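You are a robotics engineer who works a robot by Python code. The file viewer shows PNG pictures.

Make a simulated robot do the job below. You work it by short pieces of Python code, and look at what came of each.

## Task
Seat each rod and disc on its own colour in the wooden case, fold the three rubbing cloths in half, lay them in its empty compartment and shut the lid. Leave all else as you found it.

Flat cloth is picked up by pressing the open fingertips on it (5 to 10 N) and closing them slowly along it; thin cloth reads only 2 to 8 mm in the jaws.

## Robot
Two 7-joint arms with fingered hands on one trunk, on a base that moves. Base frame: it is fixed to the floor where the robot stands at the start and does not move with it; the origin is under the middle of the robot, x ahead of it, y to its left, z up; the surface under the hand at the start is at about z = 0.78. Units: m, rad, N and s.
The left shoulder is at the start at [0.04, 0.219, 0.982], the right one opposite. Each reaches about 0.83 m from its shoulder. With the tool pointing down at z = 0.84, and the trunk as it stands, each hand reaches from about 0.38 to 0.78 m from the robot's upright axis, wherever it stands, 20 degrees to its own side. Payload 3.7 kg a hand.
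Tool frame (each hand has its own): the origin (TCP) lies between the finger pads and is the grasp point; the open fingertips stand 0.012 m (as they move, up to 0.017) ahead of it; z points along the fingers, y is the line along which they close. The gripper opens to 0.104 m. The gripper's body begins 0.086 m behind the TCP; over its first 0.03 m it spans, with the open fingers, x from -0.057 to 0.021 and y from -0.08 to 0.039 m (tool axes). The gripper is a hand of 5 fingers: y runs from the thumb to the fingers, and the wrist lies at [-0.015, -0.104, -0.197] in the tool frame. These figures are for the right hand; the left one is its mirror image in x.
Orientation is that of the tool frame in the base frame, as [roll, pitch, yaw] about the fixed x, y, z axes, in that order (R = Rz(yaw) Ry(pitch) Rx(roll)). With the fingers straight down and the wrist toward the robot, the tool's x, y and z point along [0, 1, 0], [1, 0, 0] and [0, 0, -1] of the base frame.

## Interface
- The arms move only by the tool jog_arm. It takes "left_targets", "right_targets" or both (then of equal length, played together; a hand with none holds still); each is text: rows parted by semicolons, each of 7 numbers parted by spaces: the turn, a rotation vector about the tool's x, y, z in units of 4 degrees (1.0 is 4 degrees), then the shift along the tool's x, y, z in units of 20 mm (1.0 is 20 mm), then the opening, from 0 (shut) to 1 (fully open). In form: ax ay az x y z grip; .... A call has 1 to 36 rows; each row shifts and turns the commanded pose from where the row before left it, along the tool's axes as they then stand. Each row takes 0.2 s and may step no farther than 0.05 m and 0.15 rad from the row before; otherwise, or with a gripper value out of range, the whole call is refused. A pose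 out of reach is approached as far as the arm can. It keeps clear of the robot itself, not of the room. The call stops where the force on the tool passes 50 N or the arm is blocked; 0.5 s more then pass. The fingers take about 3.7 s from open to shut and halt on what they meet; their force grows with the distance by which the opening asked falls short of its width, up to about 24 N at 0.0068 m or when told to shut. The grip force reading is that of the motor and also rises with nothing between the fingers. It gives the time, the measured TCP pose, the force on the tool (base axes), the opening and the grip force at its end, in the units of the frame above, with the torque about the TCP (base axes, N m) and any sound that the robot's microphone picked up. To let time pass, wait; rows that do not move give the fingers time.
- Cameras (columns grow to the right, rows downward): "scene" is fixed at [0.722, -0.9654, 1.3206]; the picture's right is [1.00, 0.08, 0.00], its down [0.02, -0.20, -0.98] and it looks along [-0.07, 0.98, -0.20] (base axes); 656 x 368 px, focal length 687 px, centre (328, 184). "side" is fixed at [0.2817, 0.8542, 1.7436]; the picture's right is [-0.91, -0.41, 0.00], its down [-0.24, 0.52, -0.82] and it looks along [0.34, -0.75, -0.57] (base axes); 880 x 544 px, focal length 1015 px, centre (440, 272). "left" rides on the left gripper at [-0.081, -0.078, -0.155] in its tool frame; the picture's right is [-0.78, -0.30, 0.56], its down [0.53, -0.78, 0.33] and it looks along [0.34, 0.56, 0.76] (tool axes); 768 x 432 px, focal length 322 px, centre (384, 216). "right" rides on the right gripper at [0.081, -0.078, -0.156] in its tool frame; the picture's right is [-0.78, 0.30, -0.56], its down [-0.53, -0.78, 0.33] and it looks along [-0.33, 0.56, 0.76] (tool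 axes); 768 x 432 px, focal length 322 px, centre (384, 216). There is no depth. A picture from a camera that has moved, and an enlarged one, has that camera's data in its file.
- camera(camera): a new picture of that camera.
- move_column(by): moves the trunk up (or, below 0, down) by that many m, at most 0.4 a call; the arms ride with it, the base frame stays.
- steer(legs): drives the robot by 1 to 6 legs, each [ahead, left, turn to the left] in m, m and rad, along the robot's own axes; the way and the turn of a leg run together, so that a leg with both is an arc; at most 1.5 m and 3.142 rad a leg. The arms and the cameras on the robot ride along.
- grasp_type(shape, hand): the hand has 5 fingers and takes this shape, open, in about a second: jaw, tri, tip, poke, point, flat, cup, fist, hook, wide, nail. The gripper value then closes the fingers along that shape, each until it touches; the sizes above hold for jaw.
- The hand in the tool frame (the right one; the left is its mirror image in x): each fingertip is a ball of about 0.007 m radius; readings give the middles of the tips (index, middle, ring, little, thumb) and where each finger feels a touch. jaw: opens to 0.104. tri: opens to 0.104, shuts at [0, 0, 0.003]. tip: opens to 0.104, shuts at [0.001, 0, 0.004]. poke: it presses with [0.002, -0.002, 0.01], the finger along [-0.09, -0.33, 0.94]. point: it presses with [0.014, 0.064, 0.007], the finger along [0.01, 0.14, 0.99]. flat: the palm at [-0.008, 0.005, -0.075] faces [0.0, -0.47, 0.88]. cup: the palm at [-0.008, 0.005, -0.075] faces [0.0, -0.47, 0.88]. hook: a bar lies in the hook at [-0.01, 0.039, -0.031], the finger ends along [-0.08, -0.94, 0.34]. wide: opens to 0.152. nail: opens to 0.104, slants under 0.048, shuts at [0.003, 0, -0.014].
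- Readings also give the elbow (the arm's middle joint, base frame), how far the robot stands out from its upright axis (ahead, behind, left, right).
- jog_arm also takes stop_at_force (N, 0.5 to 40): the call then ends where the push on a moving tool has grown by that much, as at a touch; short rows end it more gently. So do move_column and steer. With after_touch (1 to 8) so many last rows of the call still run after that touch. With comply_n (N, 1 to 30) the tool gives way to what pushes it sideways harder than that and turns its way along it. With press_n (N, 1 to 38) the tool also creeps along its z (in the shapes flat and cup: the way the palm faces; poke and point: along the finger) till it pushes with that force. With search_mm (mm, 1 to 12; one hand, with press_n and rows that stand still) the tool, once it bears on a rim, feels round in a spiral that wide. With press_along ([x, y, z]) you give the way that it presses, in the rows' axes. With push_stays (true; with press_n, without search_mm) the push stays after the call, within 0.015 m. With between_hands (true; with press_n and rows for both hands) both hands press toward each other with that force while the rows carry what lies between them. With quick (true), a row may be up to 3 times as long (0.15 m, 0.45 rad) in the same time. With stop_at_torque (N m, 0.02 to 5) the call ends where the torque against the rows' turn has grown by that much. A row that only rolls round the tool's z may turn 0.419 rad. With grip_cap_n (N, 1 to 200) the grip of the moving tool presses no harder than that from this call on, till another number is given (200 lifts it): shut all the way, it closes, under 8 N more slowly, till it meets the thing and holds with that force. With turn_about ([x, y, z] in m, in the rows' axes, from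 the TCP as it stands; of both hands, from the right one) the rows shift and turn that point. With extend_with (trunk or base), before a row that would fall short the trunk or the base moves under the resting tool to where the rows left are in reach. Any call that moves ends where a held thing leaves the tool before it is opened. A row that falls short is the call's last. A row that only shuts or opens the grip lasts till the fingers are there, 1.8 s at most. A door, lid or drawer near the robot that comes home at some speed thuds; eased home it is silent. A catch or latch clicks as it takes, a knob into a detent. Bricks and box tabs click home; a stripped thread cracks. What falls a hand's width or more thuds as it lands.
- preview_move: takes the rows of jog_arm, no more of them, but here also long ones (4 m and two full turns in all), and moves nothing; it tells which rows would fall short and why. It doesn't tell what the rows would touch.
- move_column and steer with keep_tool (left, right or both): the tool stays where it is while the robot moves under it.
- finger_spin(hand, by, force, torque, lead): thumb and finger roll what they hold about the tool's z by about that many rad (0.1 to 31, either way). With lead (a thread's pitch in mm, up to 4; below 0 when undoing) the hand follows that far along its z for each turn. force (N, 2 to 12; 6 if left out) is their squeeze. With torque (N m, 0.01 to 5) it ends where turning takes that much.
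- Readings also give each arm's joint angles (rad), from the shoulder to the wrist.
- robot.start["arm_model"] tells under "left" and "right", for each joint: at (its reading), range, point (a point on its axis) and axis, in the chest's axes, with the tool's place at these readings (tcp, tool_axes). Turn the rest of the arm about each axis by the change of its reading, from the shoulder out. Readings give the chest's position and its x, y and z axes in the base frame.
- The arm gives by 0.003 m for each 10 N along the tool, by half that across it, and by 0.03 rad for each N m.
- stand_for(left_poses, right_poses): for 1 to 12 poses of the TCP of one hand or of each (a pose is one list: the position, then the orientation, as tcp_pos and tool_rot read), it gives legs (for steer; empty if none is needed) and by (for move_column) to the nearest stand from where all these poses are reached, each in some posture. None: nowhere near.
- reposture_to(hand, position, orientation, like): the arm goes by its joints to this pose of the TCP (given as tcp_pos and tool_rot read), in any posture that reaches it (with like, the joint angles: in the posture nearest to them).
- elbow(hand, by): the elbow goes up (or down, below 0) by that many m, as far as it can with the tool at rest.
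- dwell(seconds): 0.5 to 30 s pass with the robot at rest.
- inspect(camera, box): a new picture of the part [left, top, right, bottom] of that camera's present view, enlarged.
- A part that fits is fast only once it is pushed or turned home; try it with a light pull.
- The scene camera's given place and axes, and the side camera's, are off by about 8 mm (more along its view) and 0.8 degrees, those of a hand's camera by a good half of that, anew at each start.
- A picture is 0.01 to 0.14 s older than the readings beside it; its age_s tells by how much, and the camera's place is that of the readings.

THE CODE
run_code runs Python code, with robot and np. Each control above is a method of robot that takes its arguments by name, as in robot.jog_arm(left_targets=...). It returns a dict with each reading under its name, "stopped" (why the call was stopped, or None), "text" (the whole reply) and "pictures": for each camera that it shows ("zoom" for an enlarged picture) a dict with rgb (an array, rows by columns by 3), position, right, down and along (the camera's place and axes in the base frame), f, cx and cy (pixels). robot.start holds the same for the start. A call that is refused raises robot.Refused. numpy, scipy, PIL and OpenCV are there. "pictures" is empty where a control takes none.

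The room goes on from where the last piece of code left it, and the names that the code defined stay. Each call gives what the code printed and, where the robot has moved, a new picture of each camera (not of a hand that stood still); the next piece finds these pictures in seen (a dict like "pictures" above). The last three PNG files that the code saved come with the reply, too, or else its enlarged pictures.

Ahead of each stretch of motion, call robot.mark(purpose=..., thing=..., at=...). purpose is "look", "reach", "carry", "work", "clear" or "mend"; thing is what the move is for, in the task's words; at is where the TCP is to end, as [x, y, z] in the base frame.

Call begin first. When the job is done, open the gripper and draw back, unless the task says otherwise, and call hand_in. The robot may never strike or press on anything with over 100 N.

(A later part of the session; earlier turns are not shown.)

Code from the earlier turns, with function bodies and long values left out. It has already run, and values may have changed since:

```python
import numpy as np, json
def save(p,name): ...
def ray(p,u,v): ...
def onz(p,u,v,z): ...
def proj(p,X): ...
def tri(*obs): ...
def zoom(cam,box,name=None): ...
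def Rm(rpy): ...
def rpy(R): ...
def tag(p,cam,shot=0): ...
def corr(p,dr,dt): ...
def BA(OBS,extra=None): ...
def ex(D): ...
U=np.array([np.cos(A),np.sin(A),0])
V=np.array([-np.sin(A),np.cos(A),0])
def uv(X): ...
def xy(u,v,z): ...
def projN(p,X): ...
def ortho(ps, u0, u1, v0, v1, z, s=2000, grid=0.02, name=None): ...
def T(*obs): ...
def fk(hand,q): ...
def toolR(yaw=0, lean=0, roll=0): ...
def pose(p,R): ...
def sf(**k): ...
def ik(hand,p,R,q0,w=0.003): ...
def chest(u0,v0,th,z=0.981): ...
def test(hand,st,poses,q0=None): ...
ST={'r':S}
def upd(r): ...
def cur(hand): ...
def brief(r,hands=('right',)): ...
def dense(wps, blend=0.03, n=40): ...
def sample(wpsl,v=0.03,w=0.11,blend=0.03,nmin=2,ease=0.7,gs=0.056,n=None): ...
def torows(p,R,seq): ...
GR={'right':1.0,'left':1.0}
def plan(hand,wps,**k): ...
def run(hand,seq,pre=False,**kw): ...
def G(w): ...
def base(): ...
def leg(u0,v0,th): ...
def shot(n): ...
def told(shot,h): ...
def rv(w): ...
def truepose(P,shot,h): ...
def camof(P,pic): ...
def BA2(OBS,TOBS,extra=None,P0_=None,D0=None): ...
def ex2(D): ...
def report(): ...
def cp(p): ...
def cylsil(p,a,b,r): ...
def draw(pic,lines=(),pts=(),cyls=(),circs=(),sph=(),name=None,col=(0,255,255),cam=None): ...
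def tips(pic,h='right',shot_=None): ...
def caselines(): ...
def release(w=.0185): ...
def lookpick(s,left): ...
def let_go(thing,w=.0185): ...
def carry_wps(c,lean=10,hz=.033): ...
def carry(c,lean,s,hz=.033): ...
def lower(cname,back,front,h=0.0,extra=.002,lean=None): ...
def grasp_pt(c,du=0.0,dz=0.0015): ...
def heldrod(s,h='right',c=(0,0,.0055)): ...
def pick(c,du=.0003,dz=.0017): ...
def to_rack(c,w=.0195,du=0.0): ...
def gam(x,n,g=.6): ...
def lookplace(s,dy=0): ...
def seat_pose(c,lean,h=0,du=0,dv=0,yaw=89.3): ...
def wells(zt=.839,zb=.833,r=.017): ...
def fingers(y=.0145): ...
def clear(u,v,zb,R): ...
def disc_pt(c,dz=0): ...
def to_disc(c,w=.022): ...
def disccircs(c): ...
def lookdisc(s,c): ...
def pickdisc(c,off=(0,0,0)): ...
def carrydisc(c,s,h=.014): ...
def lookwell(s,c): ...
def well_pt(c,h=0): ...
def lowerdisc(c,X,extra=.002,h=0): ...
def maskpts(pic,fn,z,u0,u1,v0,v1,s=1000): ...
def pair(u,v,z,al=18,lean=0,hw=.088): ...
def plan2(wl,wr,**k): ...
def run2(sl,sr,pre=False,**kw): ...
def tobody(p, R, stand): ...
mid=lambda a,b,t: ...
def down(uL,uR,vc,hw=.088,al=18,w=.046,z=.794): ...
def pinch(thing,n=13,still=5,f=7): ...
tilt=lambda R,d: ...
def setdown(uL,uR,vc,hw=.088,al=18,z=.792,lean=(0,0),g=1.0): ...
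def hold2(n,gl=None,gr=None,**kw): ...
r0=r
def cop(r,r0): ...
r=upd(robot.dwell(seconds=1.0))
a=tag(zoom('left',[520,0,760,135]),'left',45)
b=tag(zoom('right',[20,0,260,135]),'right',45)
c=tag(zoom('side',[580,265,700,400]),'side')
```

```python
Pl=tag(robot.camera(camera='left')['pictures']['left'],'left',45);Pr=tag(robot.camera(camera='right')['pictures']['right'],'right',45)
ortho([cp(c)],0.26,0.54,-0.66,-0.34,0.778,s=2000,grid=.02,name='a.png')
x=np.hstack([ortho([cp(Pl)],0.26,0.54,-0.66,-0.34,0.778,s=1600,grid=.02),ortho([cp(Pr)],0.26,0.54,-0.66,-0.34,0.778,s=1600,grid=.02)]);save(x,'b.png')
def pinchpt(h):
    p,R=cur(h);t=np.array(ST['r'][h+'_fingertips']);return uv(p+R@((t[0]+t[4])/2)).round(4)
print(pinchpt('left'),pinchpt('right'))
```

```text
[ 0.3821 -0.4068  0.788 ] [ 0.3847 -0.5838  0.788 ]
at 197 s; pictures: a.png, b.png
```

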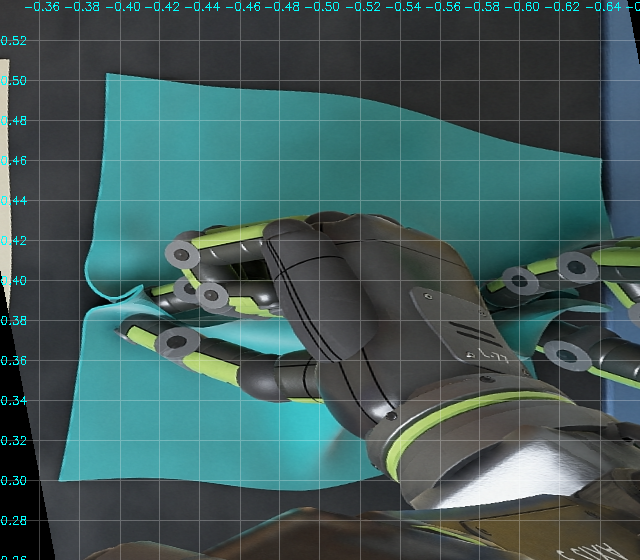

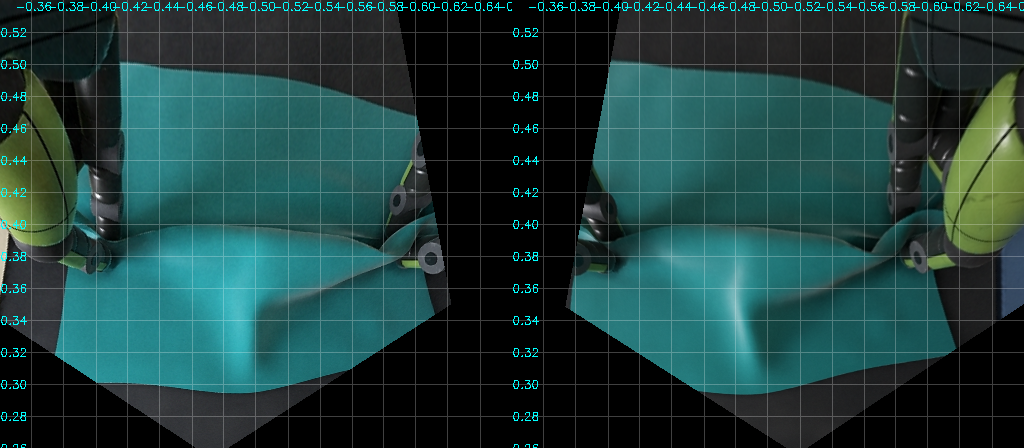

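```python
(pl,Rl),(pr,Rr)=cur('left'),cur('right')
robot.mark(purpose='mend',thing='teal rubbing cloth',at=pr.tolist())
RL=toolR(0,0,-11);n=20
sl=[(pl+(V*.015+U*.002)*min(1,i/17),mid(Rl,RL,min(1,i/5)),min(1,.08+i/18)) for i in range(1,n+1)]
sr=[(pr,Rr,min(1,.08+i/18)) for i in range(1,n+1)]
run2(sl,sr,pre=True)
r=run2(sl,sr,press_n=5);cop(r,r0);shot(46)
c=tag(zoom('side',[540,250,760,420],'a.png'),'side')
ortho([cp(c)],0.22,0.56,-0.66,-0.32,0.778,s=1800,grid=.02,name='b.png')
```

```text
20 rows; every row is in reach
left fingertips at the last pose, as now bent (base frame): [[0.476, -0.291, 0.788], [0.471, -0.268, 0.845], [0.465, -0.252, 0.849], [0.461, -0.24, 0.852], [0.461, -0.292, 0.786]]
right fingertips at the last pose, as now bent (base frame): [[0.521, -0.47, 0.786], [0.519, -0.484, 0.848], [0.527, -0.498, 0.855], [0.533, -0.508, 0.859], [0.508, -0.479, 0.787]]
stopped: None | t 211.8
left uvz [ 0.3963 -0.3935  0.7893] y [ 1.    -0.002  0.008] z [ 0.008 -0.191 -0.982] F [1.6 0.1 5.8] T [ 0.01 -0.15  0.01] open 0.0899 gf 0.0
right uvz [ 0.3878 -0.5849  0.7886] y [ 0.95   0.312 -0.002] z [-0.002 -0.    -1.   ] F [0.8 1.  4.9] T [ 0.02 -0.18 -0.02] open 0.0952 gf 0.0
   right_touch: [[0.0006, 0.051, 0.0107], -, -, -, -]
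   left joints allow a turn about the tool's z of: [0.873, -1.571]
   right joints allow a turn about the tool's z of: [1.92, -3.84]
left F tool [-0.8  1.8 -5.5] cop y 0.020 [[0.0, 0.0513, 0.004], [0.0015, -0.0591, 0.0003]]
right F tool [ 0.5  1.3 -5.2] cop y 0.022 [[0.0006, 0.0508, 0.0038], [-0.0002, -0.0603, 0.0013]]
at 212 s; pictures: scene, right, left, side, a.png, b.png
```

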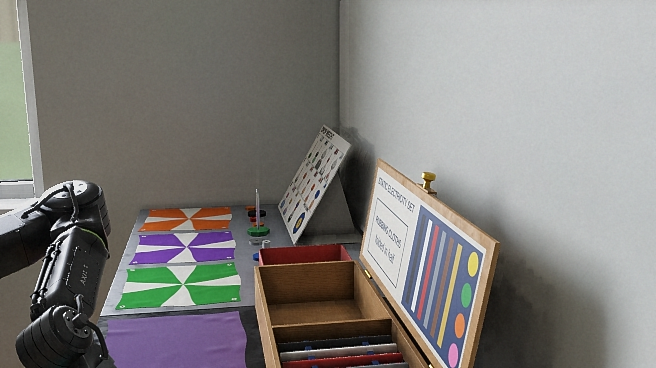

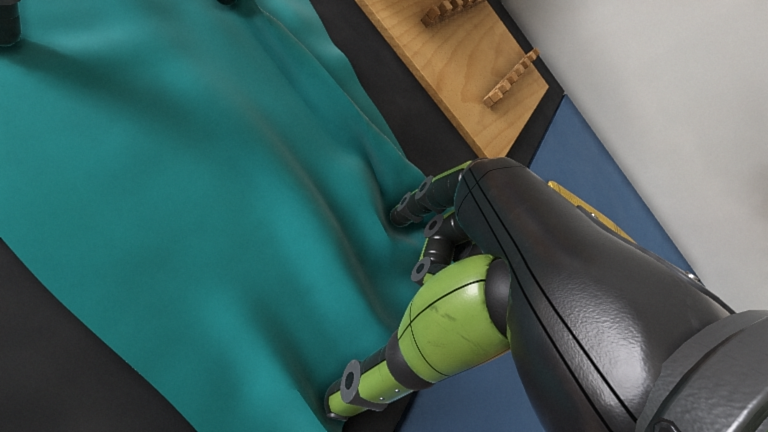

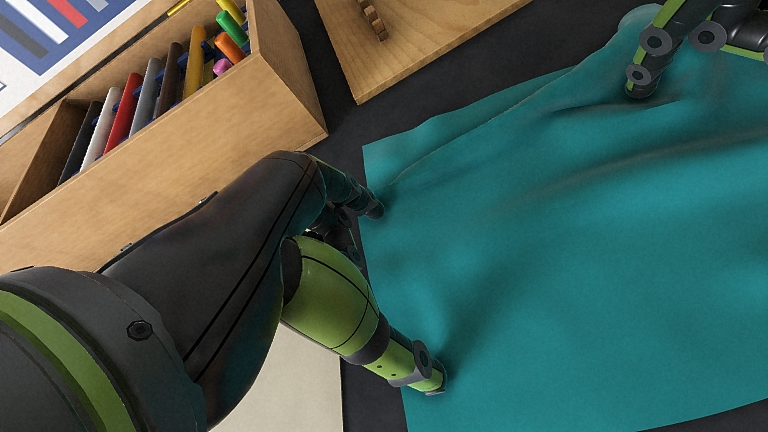

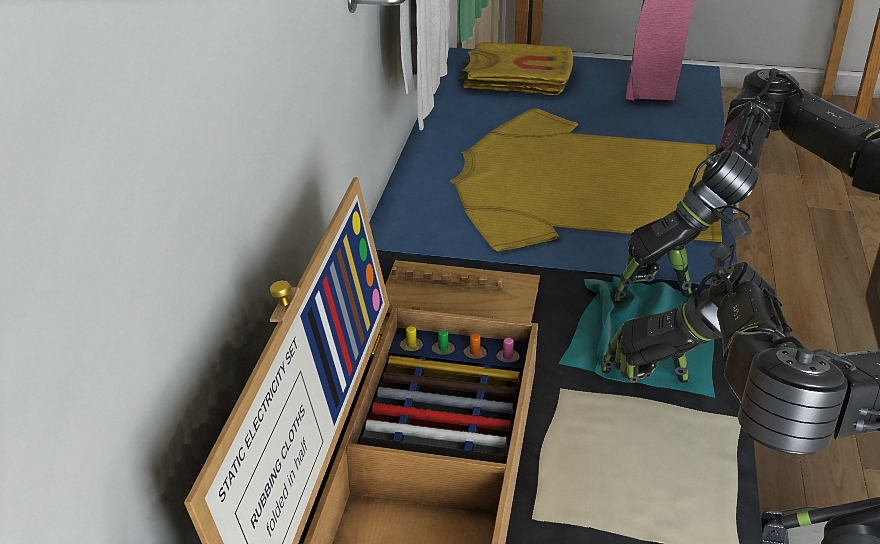

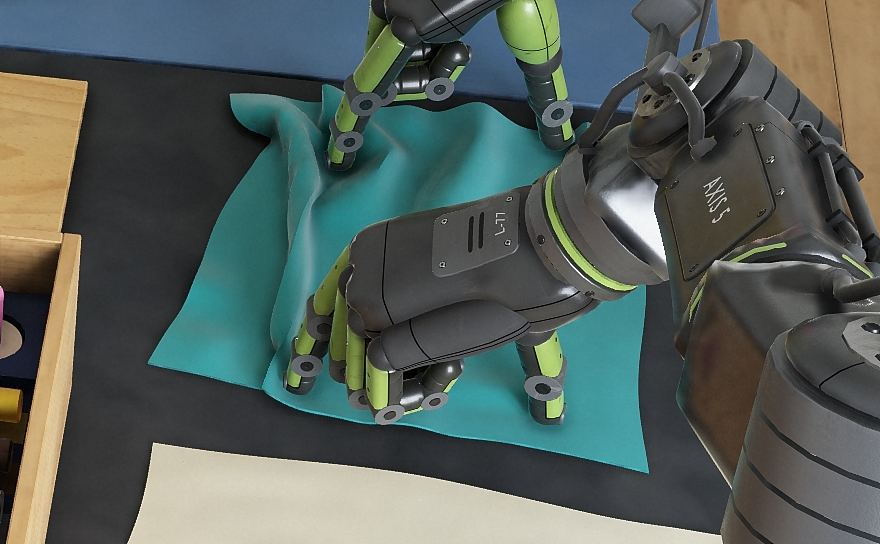

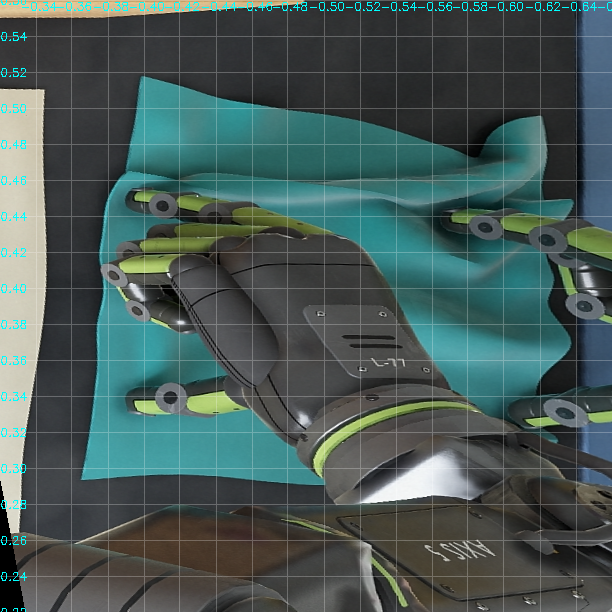

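```python
IDX=np.array([0,.0586,.003]);THB=np.array([0,-.0595,.002])
RLi,RRi=toolR(0,-6,-11),toolR(0,-6,11)
(pl,Rl),(pr,Rr)=cur('left'),cur('right')
tl=xy(.503,-.412,.812)-RLi@IDX;tr=xy(.478,-.598,.815)-RRi@IDX
robot.mark(purpose='mend',thing='teal rubbing cloth',at=tr.tolist())
sl,sr=plan2([(pl+[0,0,.03],Rl,1),(tl+[0,0,.005],RLi,1),(tl,RLi,1)],[(pr+[0,0,.03],Rr,1),(tr+[0,0,.005],RRi,1),(tr,RRi,1)],v=.02)
run2(sl,sr,pre=True);r=run2(sl,sr);r0=r;shot(47)
def clothviews(s,box=[540,250,760,420],rng=(0.24,0.56,-0.66,-0.34)):
    c=tag(zoom('side',box,'a.png'),'side')
    Pl=tag(robot.camera(camera='left')['pictures']['left'],'left',s);Pr=tag(robot.camera(camera='right')['pictures']['right'],'right',s)
    ortho([cp(c)],*rng,0.778,s=1800,grid=.02,name='b.png')
    x=np.hstack([ortho([cp(Pl)],*rng,0.778,s=1600,grid=.02),ortho([cp(Pr)],*rng,0.778,s=1600,grid=.02)]);gam(x,'c.png',.8)
    return c,Pl,Pr
CV=clothviews(47)
```

```text
7 rows; every row is in reach
left fingertips at the last pose, as now bent (base frame): [[0.578, -0.282, 0.808], [0.527, -0.276, 0.863], [0.52, -0.259, 0.868], [0.517, -0.248, 0.872], [0.473, -0.308, 0.823]]
right fingertips at the last pose, as now bent (base frame): [[0.599, -0.468, 0.812], [0.557, -0.497, 0.866], [0.559, -0.515, 0.872], [0.561, -0.526, 0.876], [0.494, -0.495, 0.827]]
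stopped: None | t 214.2
left uvz [ 0.4444 -0.4115  0.8178] y [ 0.994 -0.001 -0.109] z [-0.108 -0.187 -0.976] F [-0.1 -0.2  0.1] T [ 0.02 -0.01  0.  ] open 0.0973 gf 0.0
right uvz [ 0.4197 -0.599   0.821 ] y [ 0.994 -0.    -0.109] z [-0.107  0.189 -0.976] F [-0.7  0.4 -0.5] T [-0.03 -0.12 -0.05] open 0.0948 gf 0.1
   left joints allow a turn about the tool's z of: [3.665, -2.443]
   right joints allow a turn about the tool's z of: [2.443, -3.84]
at 215 s; pictures: scene, right, left, side, a.png, b.png, c.png
```

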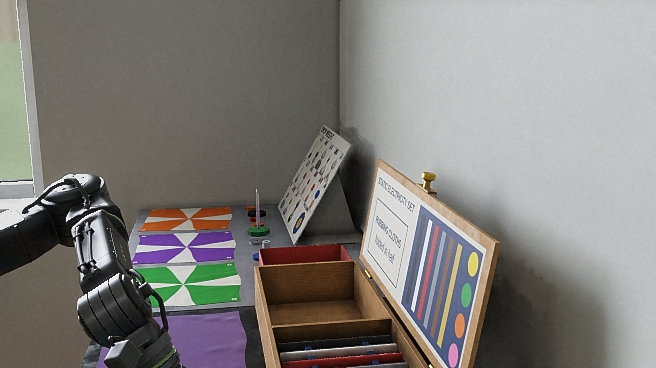

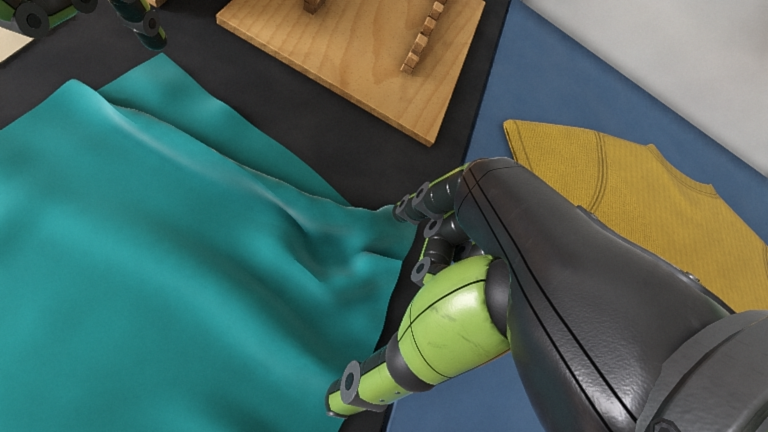

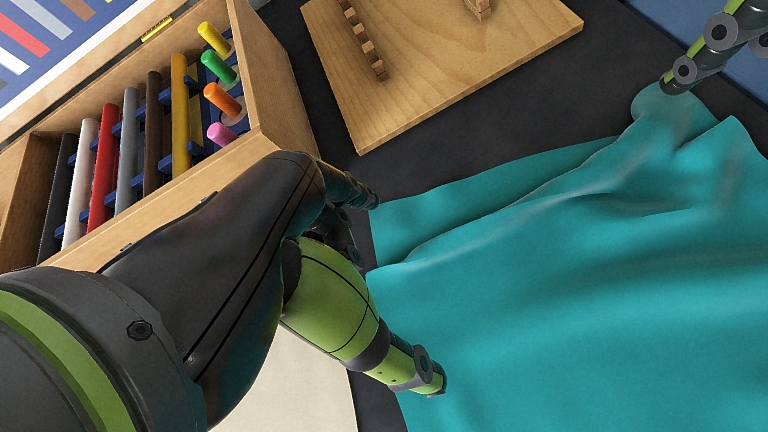

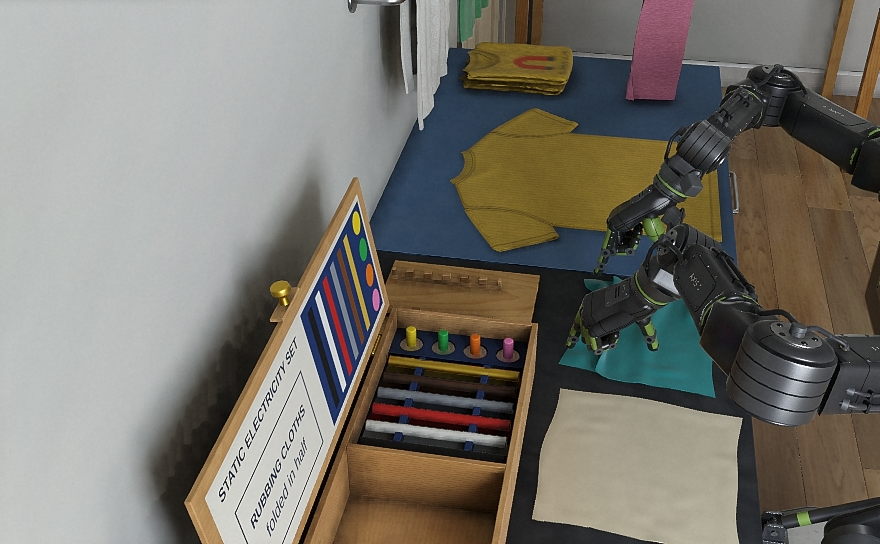

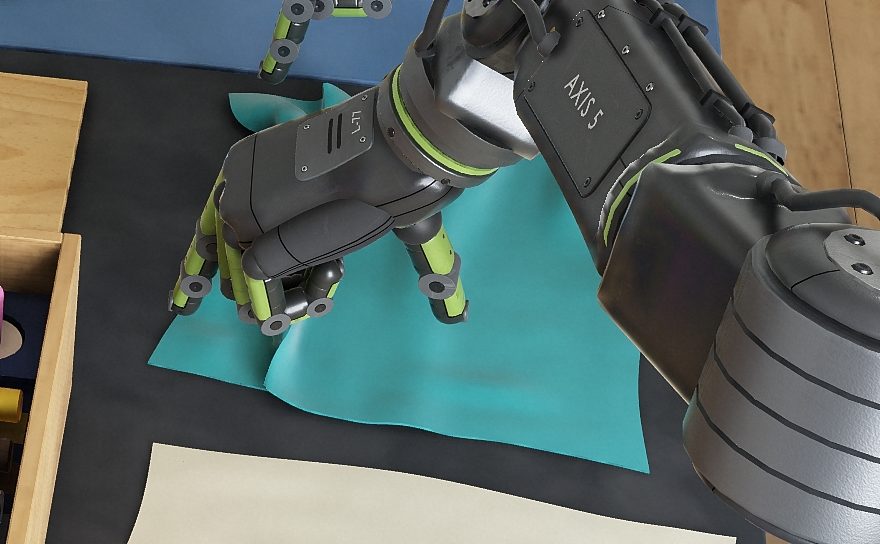

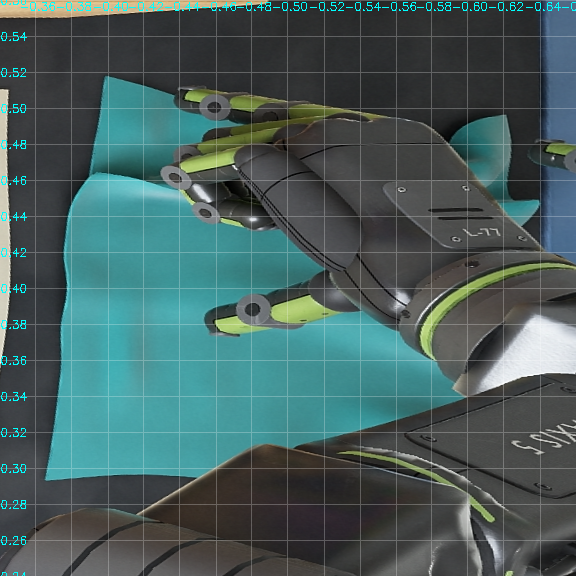

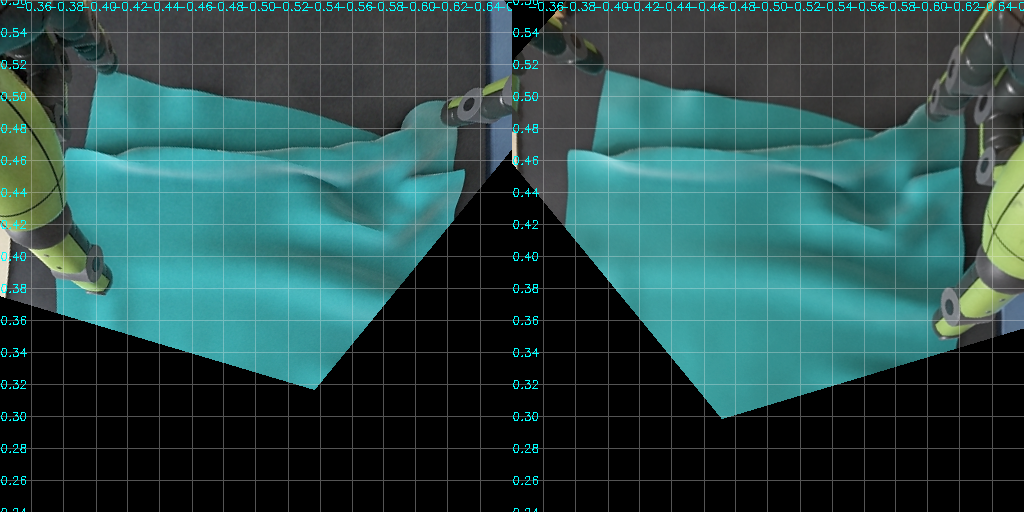

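```python
RLi,RRi=toolR(0,-6,-11),toolR(35,-6,0)
IL=np.array(ST['r']['left_fingertips'][0]);IR=np.array(ST['r']['right_fingertips'][0]);print(IL,IR)
zb=.7885
a0,b0=xy(.501,-.413,zb),xy(.4805,-.533,zb);a1,b1=xy(.528,-.392,zb),xy(.528,-.514,zb)
robot.mark(purpose='mend',thing='teal rubbing cloth',at=(b1-RRi@IR).tolist())
sl,sr=plan2([(a0-RLi@IL+[0,0,.018],RLi,1),(a0-RLi@IL,RLi,1)],[(b0-RRi@IR+[0,0,.018]+U*.004,RRi,1),(b0-RRi@IR,RRi,1)],v=.02)
r=run2(sl,sr);r0=r
(pl,Rl),(pr,Rr)=cur('left'),cur('right');n=9
ts=[0,0,0]+[i/n for i in range(1,n+1)]
r=run2([(pl+(a1-a0)*t,Rl,1) for t in ts],[(pr+(b1-b0)*t,Rr,1) for t in ts],press_n=4);shot(48)
CV=clothviews(48)
```

```text
[-0.0001  0.0579  0.0016] [0.0008 0.0537 0.0036]
stopped: None | t 217.4
left uvz [ 0.4435 -0.4138  0.7969] y [ 0.994 -0.001 -0.11 ] z [-0.108 -0.196 -0.975] F [-0.1  0.   0.2] T [ 0.    0.   -0.01] open 0.0973 gf 0.0
right uvz [ 0.4375 -0.5639  0.7975] y [ 0.815  0.569 -0.111] z [-0.094 -0.06  -0.994] F [-0.5  0.2 -0.5] T [-0.01 -0.07 -0.03] open 0.0948 gf 0.0
   left joints allow a turn about the tool's z of: [3.84, -2.443]
   right joints allow a turn about the tool's z of: [2.793, -3.142]
stopped: None | t 220.4
left uvz [ 0.4686 -0.3947  0.7922] y [ 0.995 -0.007 -0.097] z [-0.097 -0.199 -0.975] F [-1.2 -1.8  3.8] T [-0.05 -0.2  -0.14] open 0.0894 gf 0.0
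right uvz [ 0.4832 -0.5456  0.7931] y [ 0.814  0.573 -0.094] z [-0.078 -0.053 -0.996] F [-4.9 -0.6  6.4] T [ 0.1  -0.3   0.03] open 0.0938 gf 0.1
   left joints allow a turn about the tool's z of: [3.491, -2.269]
   right joints allow a turn about the tool's z of: [2.967, -2.094]
at 221 s; pictures: scene, right, left, side, a.png, b.png, c.png
```

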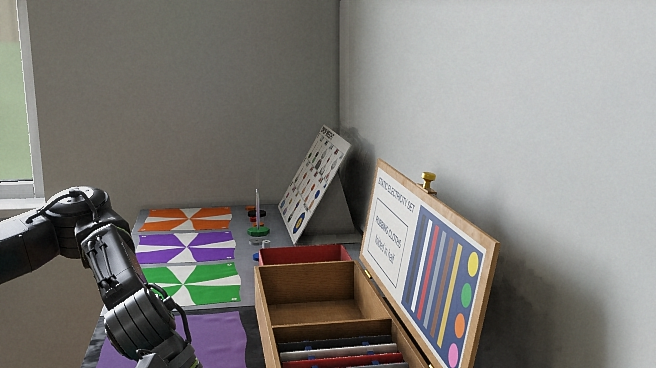

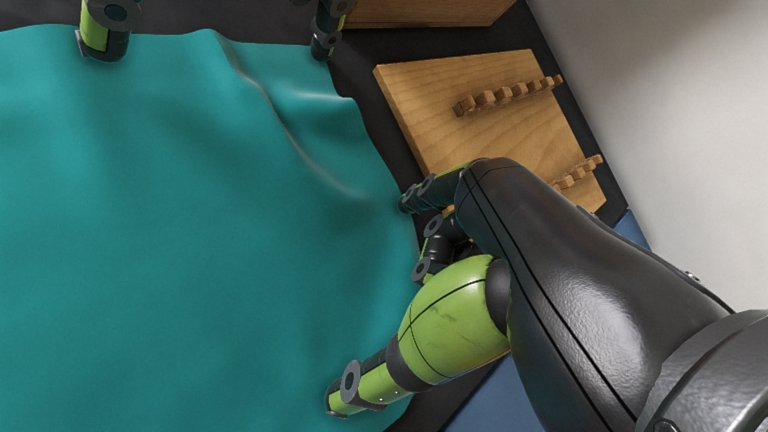

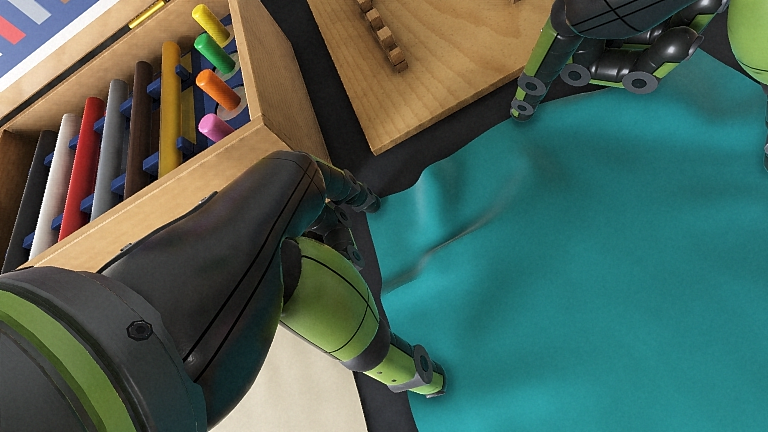

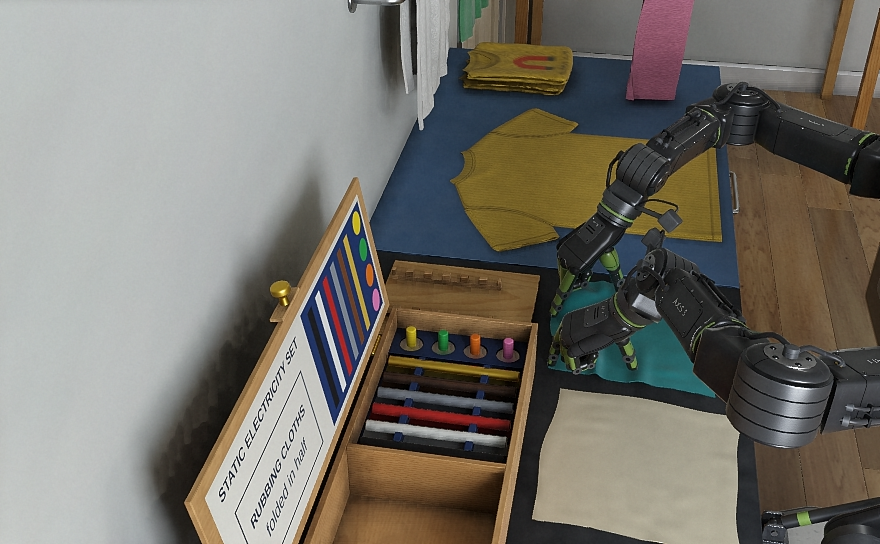

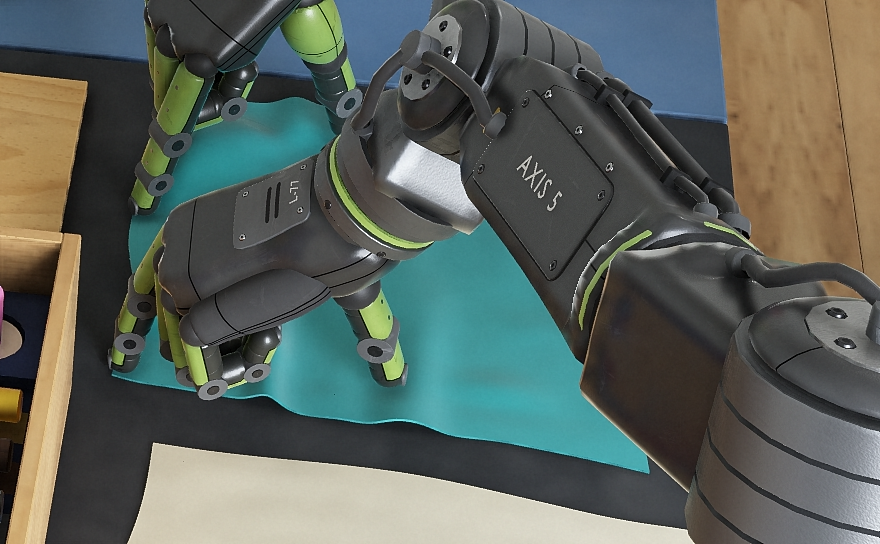

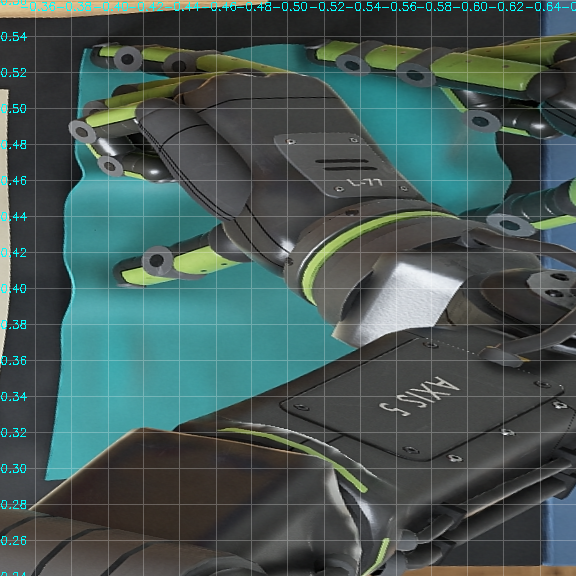

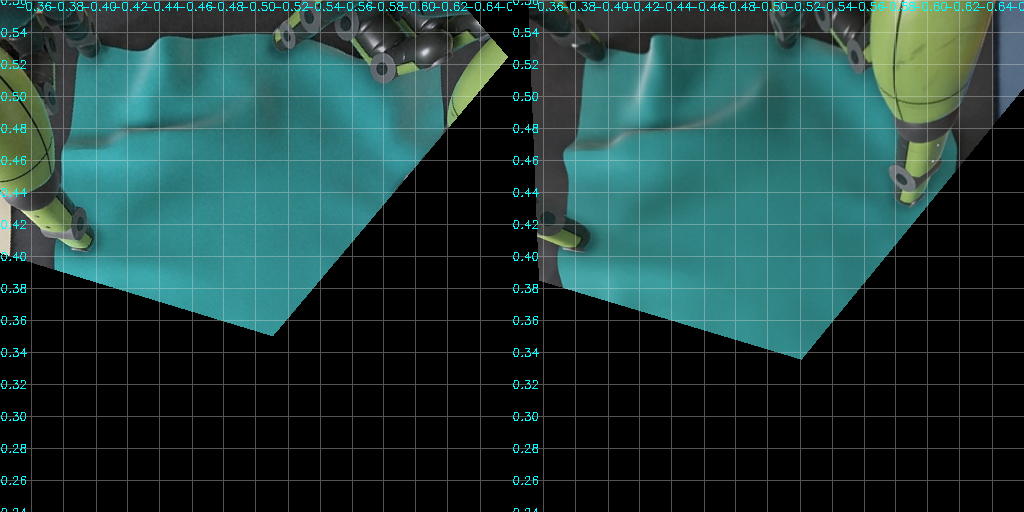

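```python
RL0,RR0=toolR(0,0,-11),toolR(0,0,11)
(pl,Rl),(pr,Rr)=cur('left'),cur('right')
tl,tr=xy(.418,-.405,.822),xy(.423,-.58,.822)
robot.mark(purpose='reach',thing='teal rubbing cloth',at=xy(.423,-.58,.79).tolist())
sl,sr=plan2([(pl+[0,0,.028],Rl,1),(tl,RL0,1)],[(pr+[0,0,.028],Rr,1),(tr,RR0,1)],v=.02)
run2(sl,sr,pre=True);r=run2(sl,sr);r0=r;shot(49);CV=clothviews(49)
```

```text
9 rows; every row is in reach
left fingertips at the last pose, as now bent (base frame): [[0.557, -0.279, 0.816], [0.496, -0.276, 0.864], [0.489, -0.26, 0.869], [0.485, -0.249, 0.873], [0.446, -0.307, 0.819]]
right fingertips at the last pose, as now bent (base frame): [[0.609, -0.446, 0.817], [0.552, -0.478, 0.863], [0.553, -0.496, 0.869], [0.555, -0.508, 0.873], [0.494, -0.474, 0.817]]
stopped: None | t 223.9
left uvz [ 0.4196 -0.4047  0.8195] y [ 1.     0.009 -0.008] z [-0.007 -0.191 -0.982] F [-0.2 -0.   0.1] T [ 0.01 -0.01 -0.01] open 0.0897 gf 0.0
right uvz [ 0.4242 -0.5801  0.8194] y [ 1.    -0.004 -0.007] z [-0.007  0.184 -0.983] F [-0.6  0.2 -0.3] T [-0.02 -0.09 -0.06] open 0.0987 gf 0.0
   left joints allow a turn about the tool's z of: [4.189, -1.745]
   right joints allow a turn about the tool's z of: [2.443, -4.014]
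at 225 s; pictures: scene, right, left, side, a.png, b.png, c.png
```

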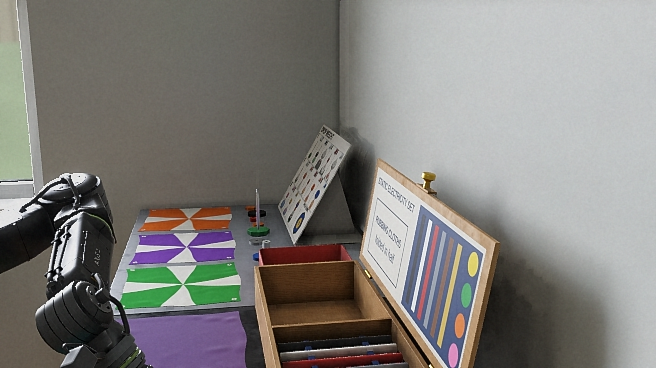

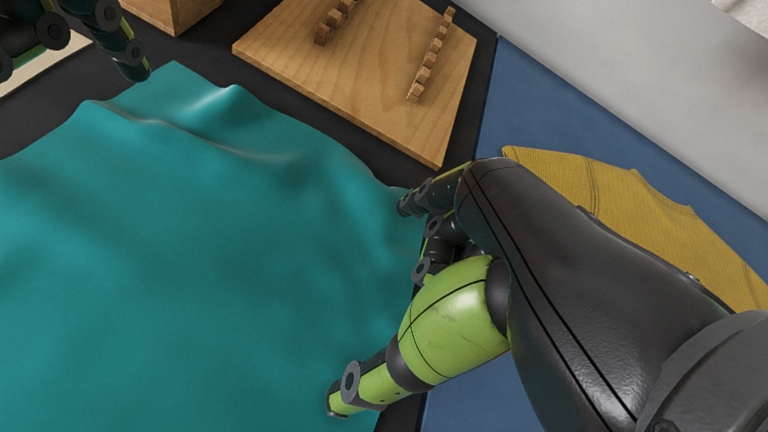

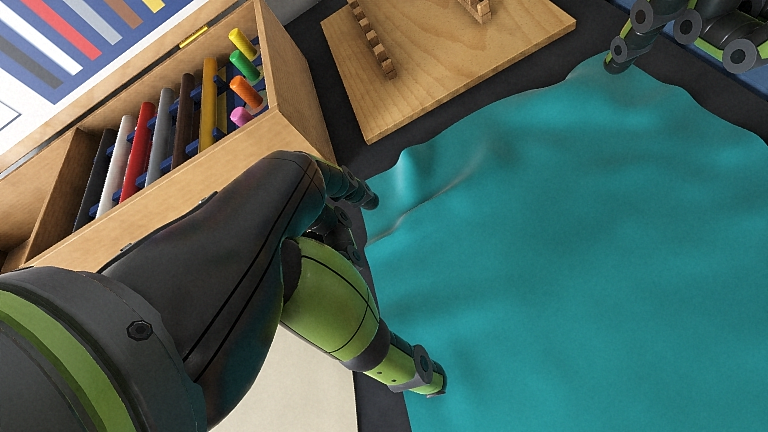

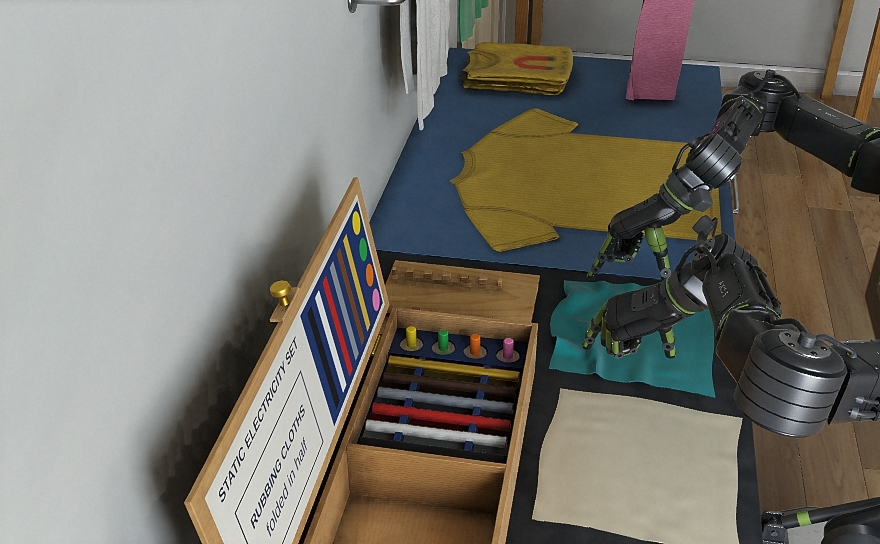

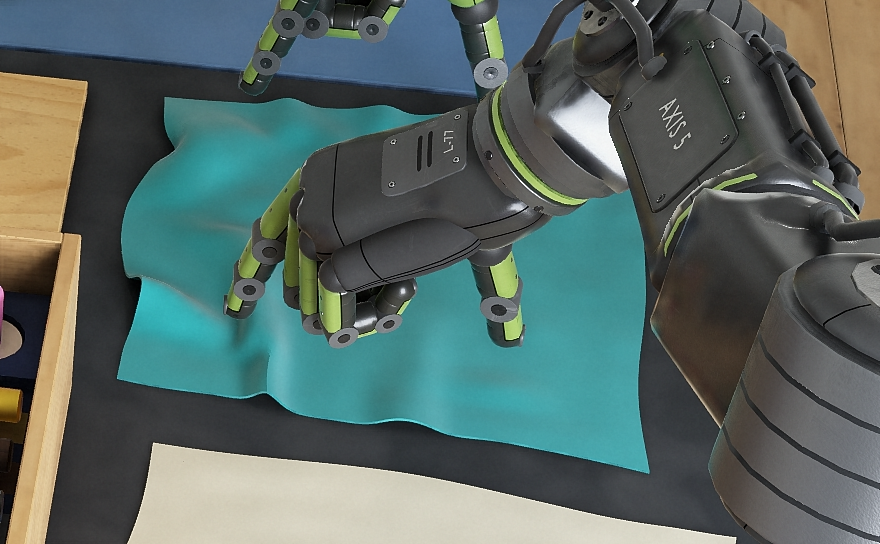

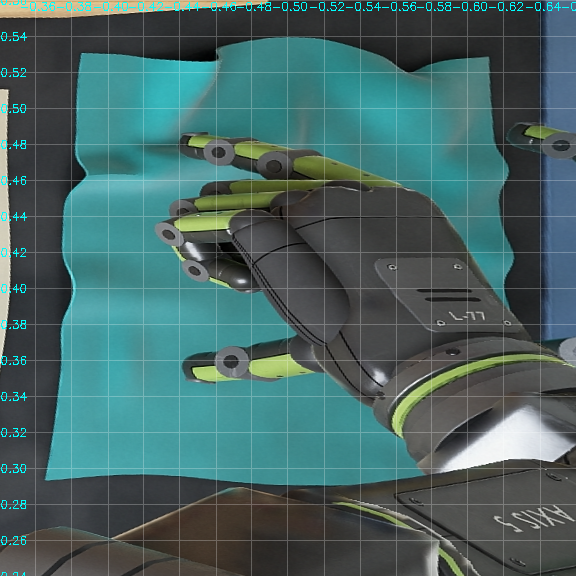

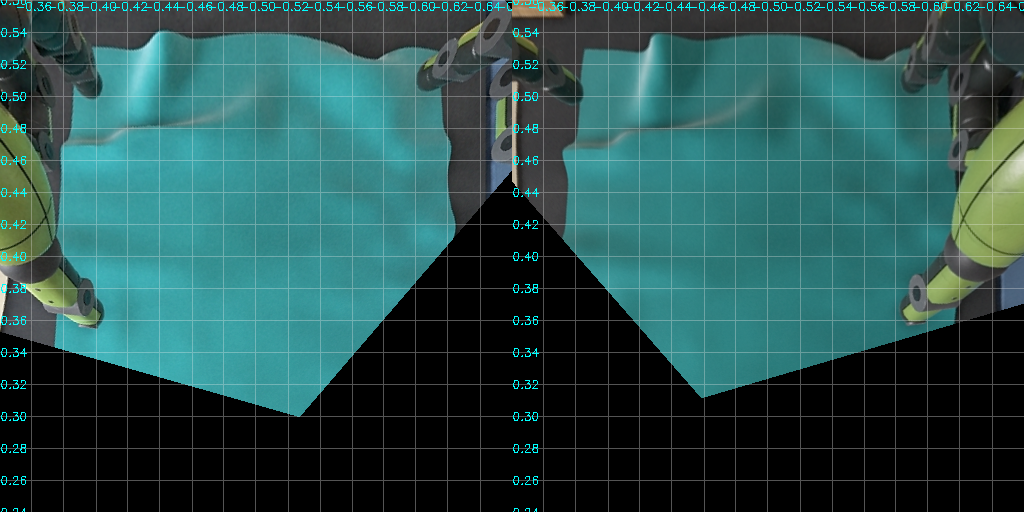

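```python
def setdown2(pl,pr,al=(0,0),rho=11):
    Rl,Rr=toolR(-al[0],0,-rho),toolR(al[1],0,rho)
    return plan2([(pl+[0,0,.012],Rl,1),(pl,Rl,1)],[(pr+[0,0,.012],Rr,1),(pr,Rr,1)],v=.02)
def gather(w=.046,f=6):
    (pl,Rl),(pr,Rr)=cur('left'),cur('right');gs=[1]*4+[G(w)]*4
    return run2([(pl,Rl,g) for g in gs],[(pr,Rr,g) for g in gs],press_n=f,grip_cap_n=7)
robot.mark(purpose='work',thing='teal rubbing cloth',at=xy(.41,-.582,.79).tolist())
r=run2(*setdown2(xy(.418,-.410,.7915),xy(.410,-.582,.7915),(3,2.5)));r0=r
r=gather();cop(r,r0);shot(50);CV=clothviews(50)
```

```text
stopped: None | t 226.1
left uvz [ 0.4175 -0.4093  0.7914] y [ 0.999 -0.054 -0.002] z [-0.012 -0.189 -0.982] F [0.  0.2 0.4] T [-0.    0.03 -0.02] open 0.0897 gf 0.1
right uvz [ 0.4099 -0.582   0.7913] y [ 0.999  0.044 -0.006] z [-0.015  0.19  -0.982] F [-0.9 -0.1 -0.5] T [ 0.03 -0.14 -0.05] open 0.0987 gf 0.0
   left joints allow a turn about the tool's z of: [0.873, -1.745]
   right joints allow a turn about the tool's z of: [1.745, -4.014]
stopped: None | t 229.0
left uvz [ 0.4156 -0.4107  0.7905] y [ 0.999 -0.054 -0.008] z [-0.019 -0.19  -0.982] F [-3.7 -0.   7. ] T [ 0.04  0.26 -0.01] open 0.0388 gf 2.5
right uvz [ 0.4107 -0.5798  0.7904] y [0.999 0.044 0.004] z [-0.005  0.193 -0.981] F [1.9 0.8 4.1] T [-0.02 -0.33 -0.05] open 0.0631 gf 7.1
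   left_touch: [-, -, -, -, [0.0033, -0.0347, 0.0102]]
   left joints allow a turn about the tool's z of: [0.873, -1.745]
   right joints allow a turn about the tool's z of: [1.745, -4.014]
left F tool [-1.7 -3.8 -6.4] cop y -0.028 [[-0.0009, 0.0193, 0.0031], [-0.0015, -0.0321, 0.0031]]
right F tool [ 1.6  2.9 -4.4] cop y 0.034 [[0.0004, 0.0419, 0.0047], [0.0015, -0.0271, 0.0019]]
at 230 s; pictures: scene, right, left, side, a.png, b.png, c.png
```

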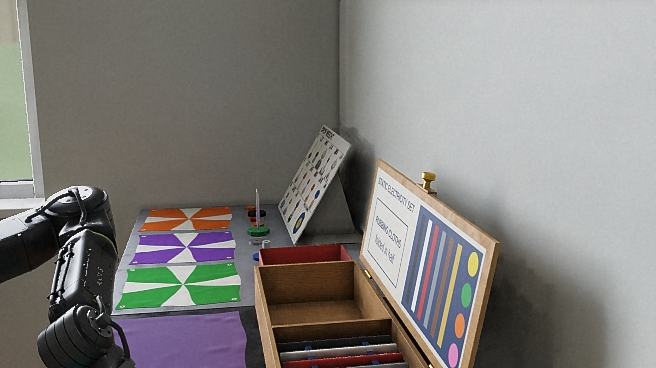

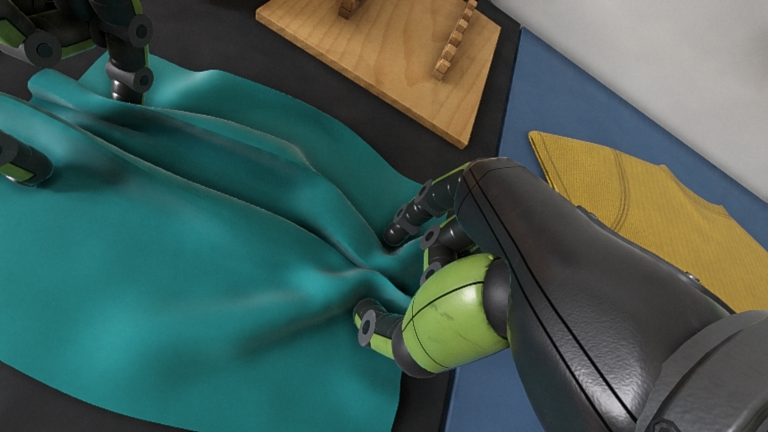

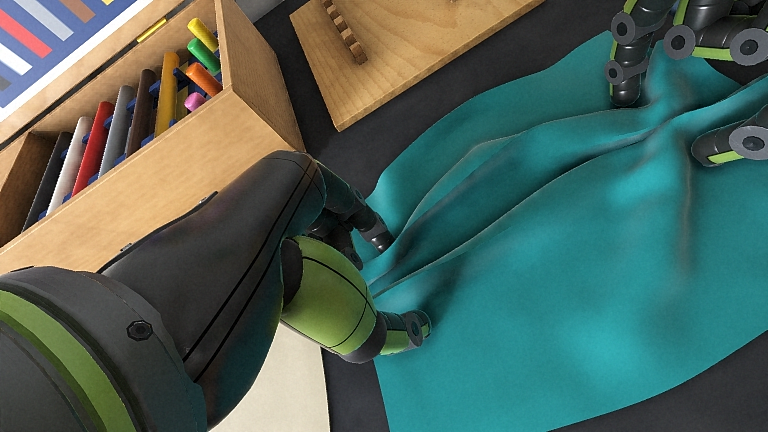

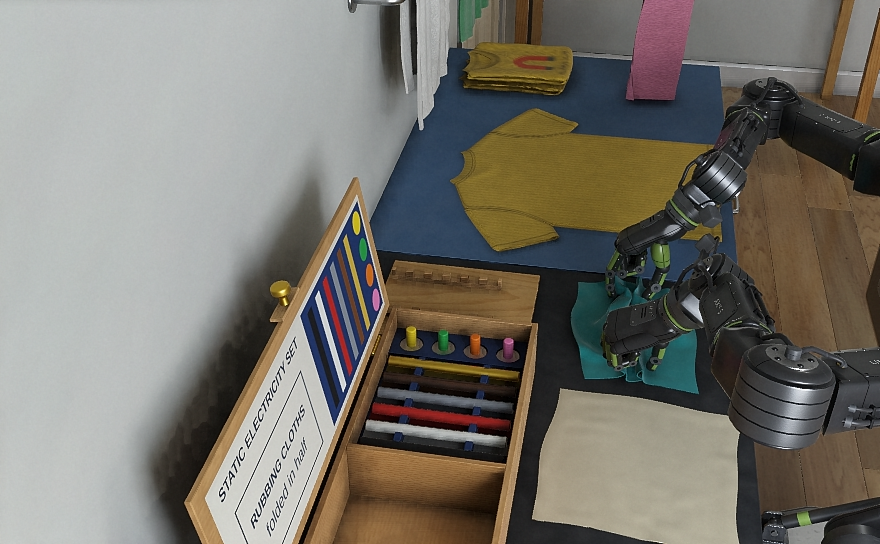

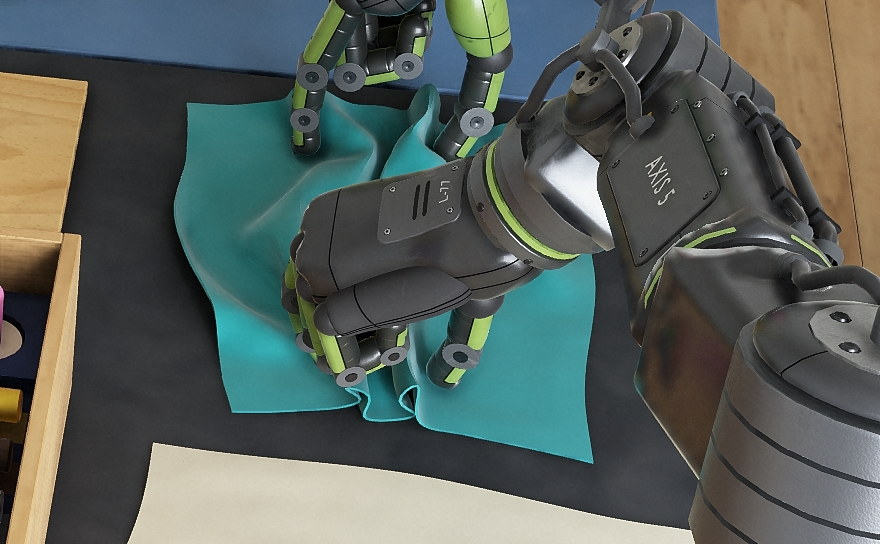

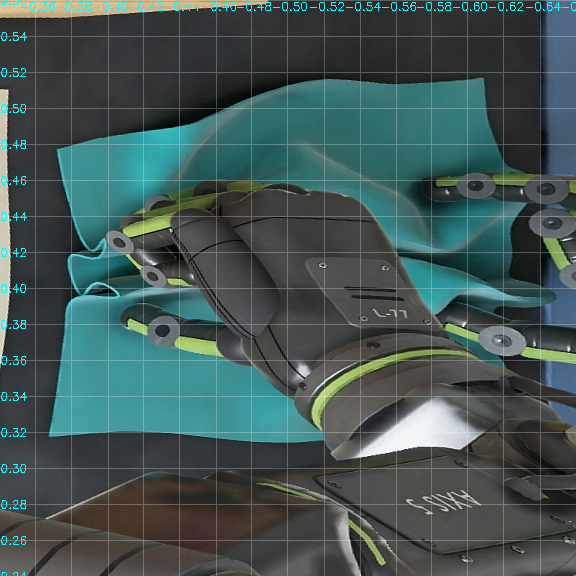

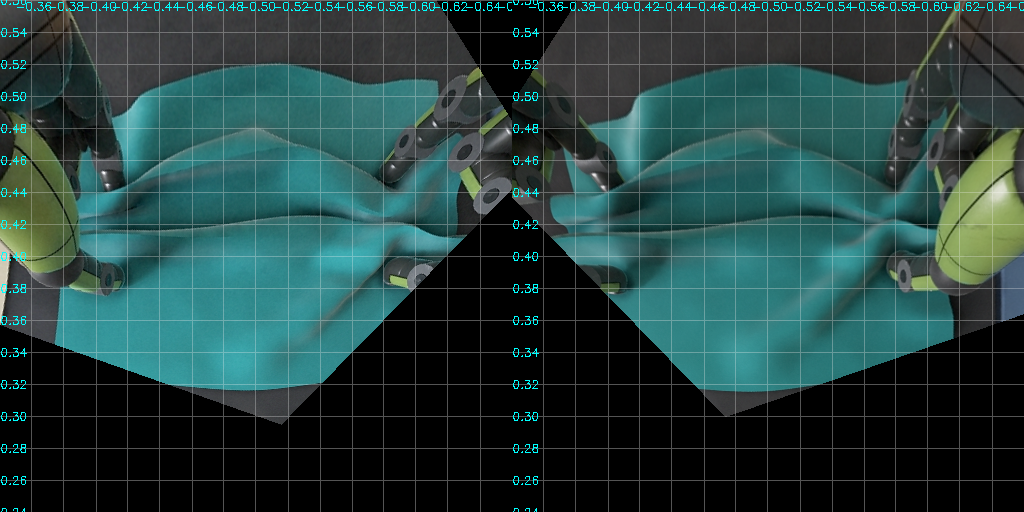

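```python
(pl,Rl),(pr,Rr)=cur('left'),cur('right')
RLt,RRt=toolR(0,6,-11),toolR(0,6,11)
robot.mark(purpose='mend',thing='teal rubbing cloth',at=xy(.39,-.585,.80).tolist())
gl,gr=G(.042),G(.064);GR['left'],GR['right']=gl,gr
sl,sr=plan2([(pl+[0,0,.02],Rl,gl),(xy(.452,-.40,.835),RLt,1)],[(pr+[0,0,.02],Rr,gr),(xy(.448,-.585,.835),RRt,1)],v=.02)
r=run2(sl,sr)
b,th=base();r=upd(robot.steer(legs=[leg(-.087,b[1],0)]));brief(r,('left','right'));print(base());shot(51);CV=clothviews(51)
```

```text
stopped: None | t 232.7
left uvz [ 0.4537 -0.3993  0.8323] y [ 0.994 -0.     0.111] z [ 0.109 -0.187 -0.976] F [-0.3  0.1  0.3] T [-0.   -0.02 -0.02] open 0.0973 gf 0.1
right uvz [ 0.4473 -0.5857  0.8311] y [0.995 0.005 0.096] z [ 0.093  0.189 -0.978] F [-0.8  0.2 -0.5] T [ 0.   -0.12 -0.06] open 0.0944 gf 0.1
   left joints allow a turn about the tool's z of: [0.873, -1.745]
   right joints allow a turn about the tool's z of: [1.745, -4.014]
stopped: None | t 234.4
left uvz [ 0.3943 -0.3975  0.8321] y [0.994 0.004 0.111] z [ 0.11  -0.187 -0.976] F [-0.2  0.  -0.1] T [ 0.   -0.03 -0.01] open 0.0973 gf 0.1
right uvz [ 0.3886 -0.5838  0.8313] y [0.995 0.008 0.096] z [ 0.092  0.19  -0.978] F [-0.1 -0.1 -0.4] T [ 0.03 -0.04 -0.01] open 0.0943 gf 0.1
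(array([-0.08902216, -0.45421541]), np.float64(0.08017020119208597))
at 235 s; pictures: scene, right, left, side, a.png, b.png, c.png
```

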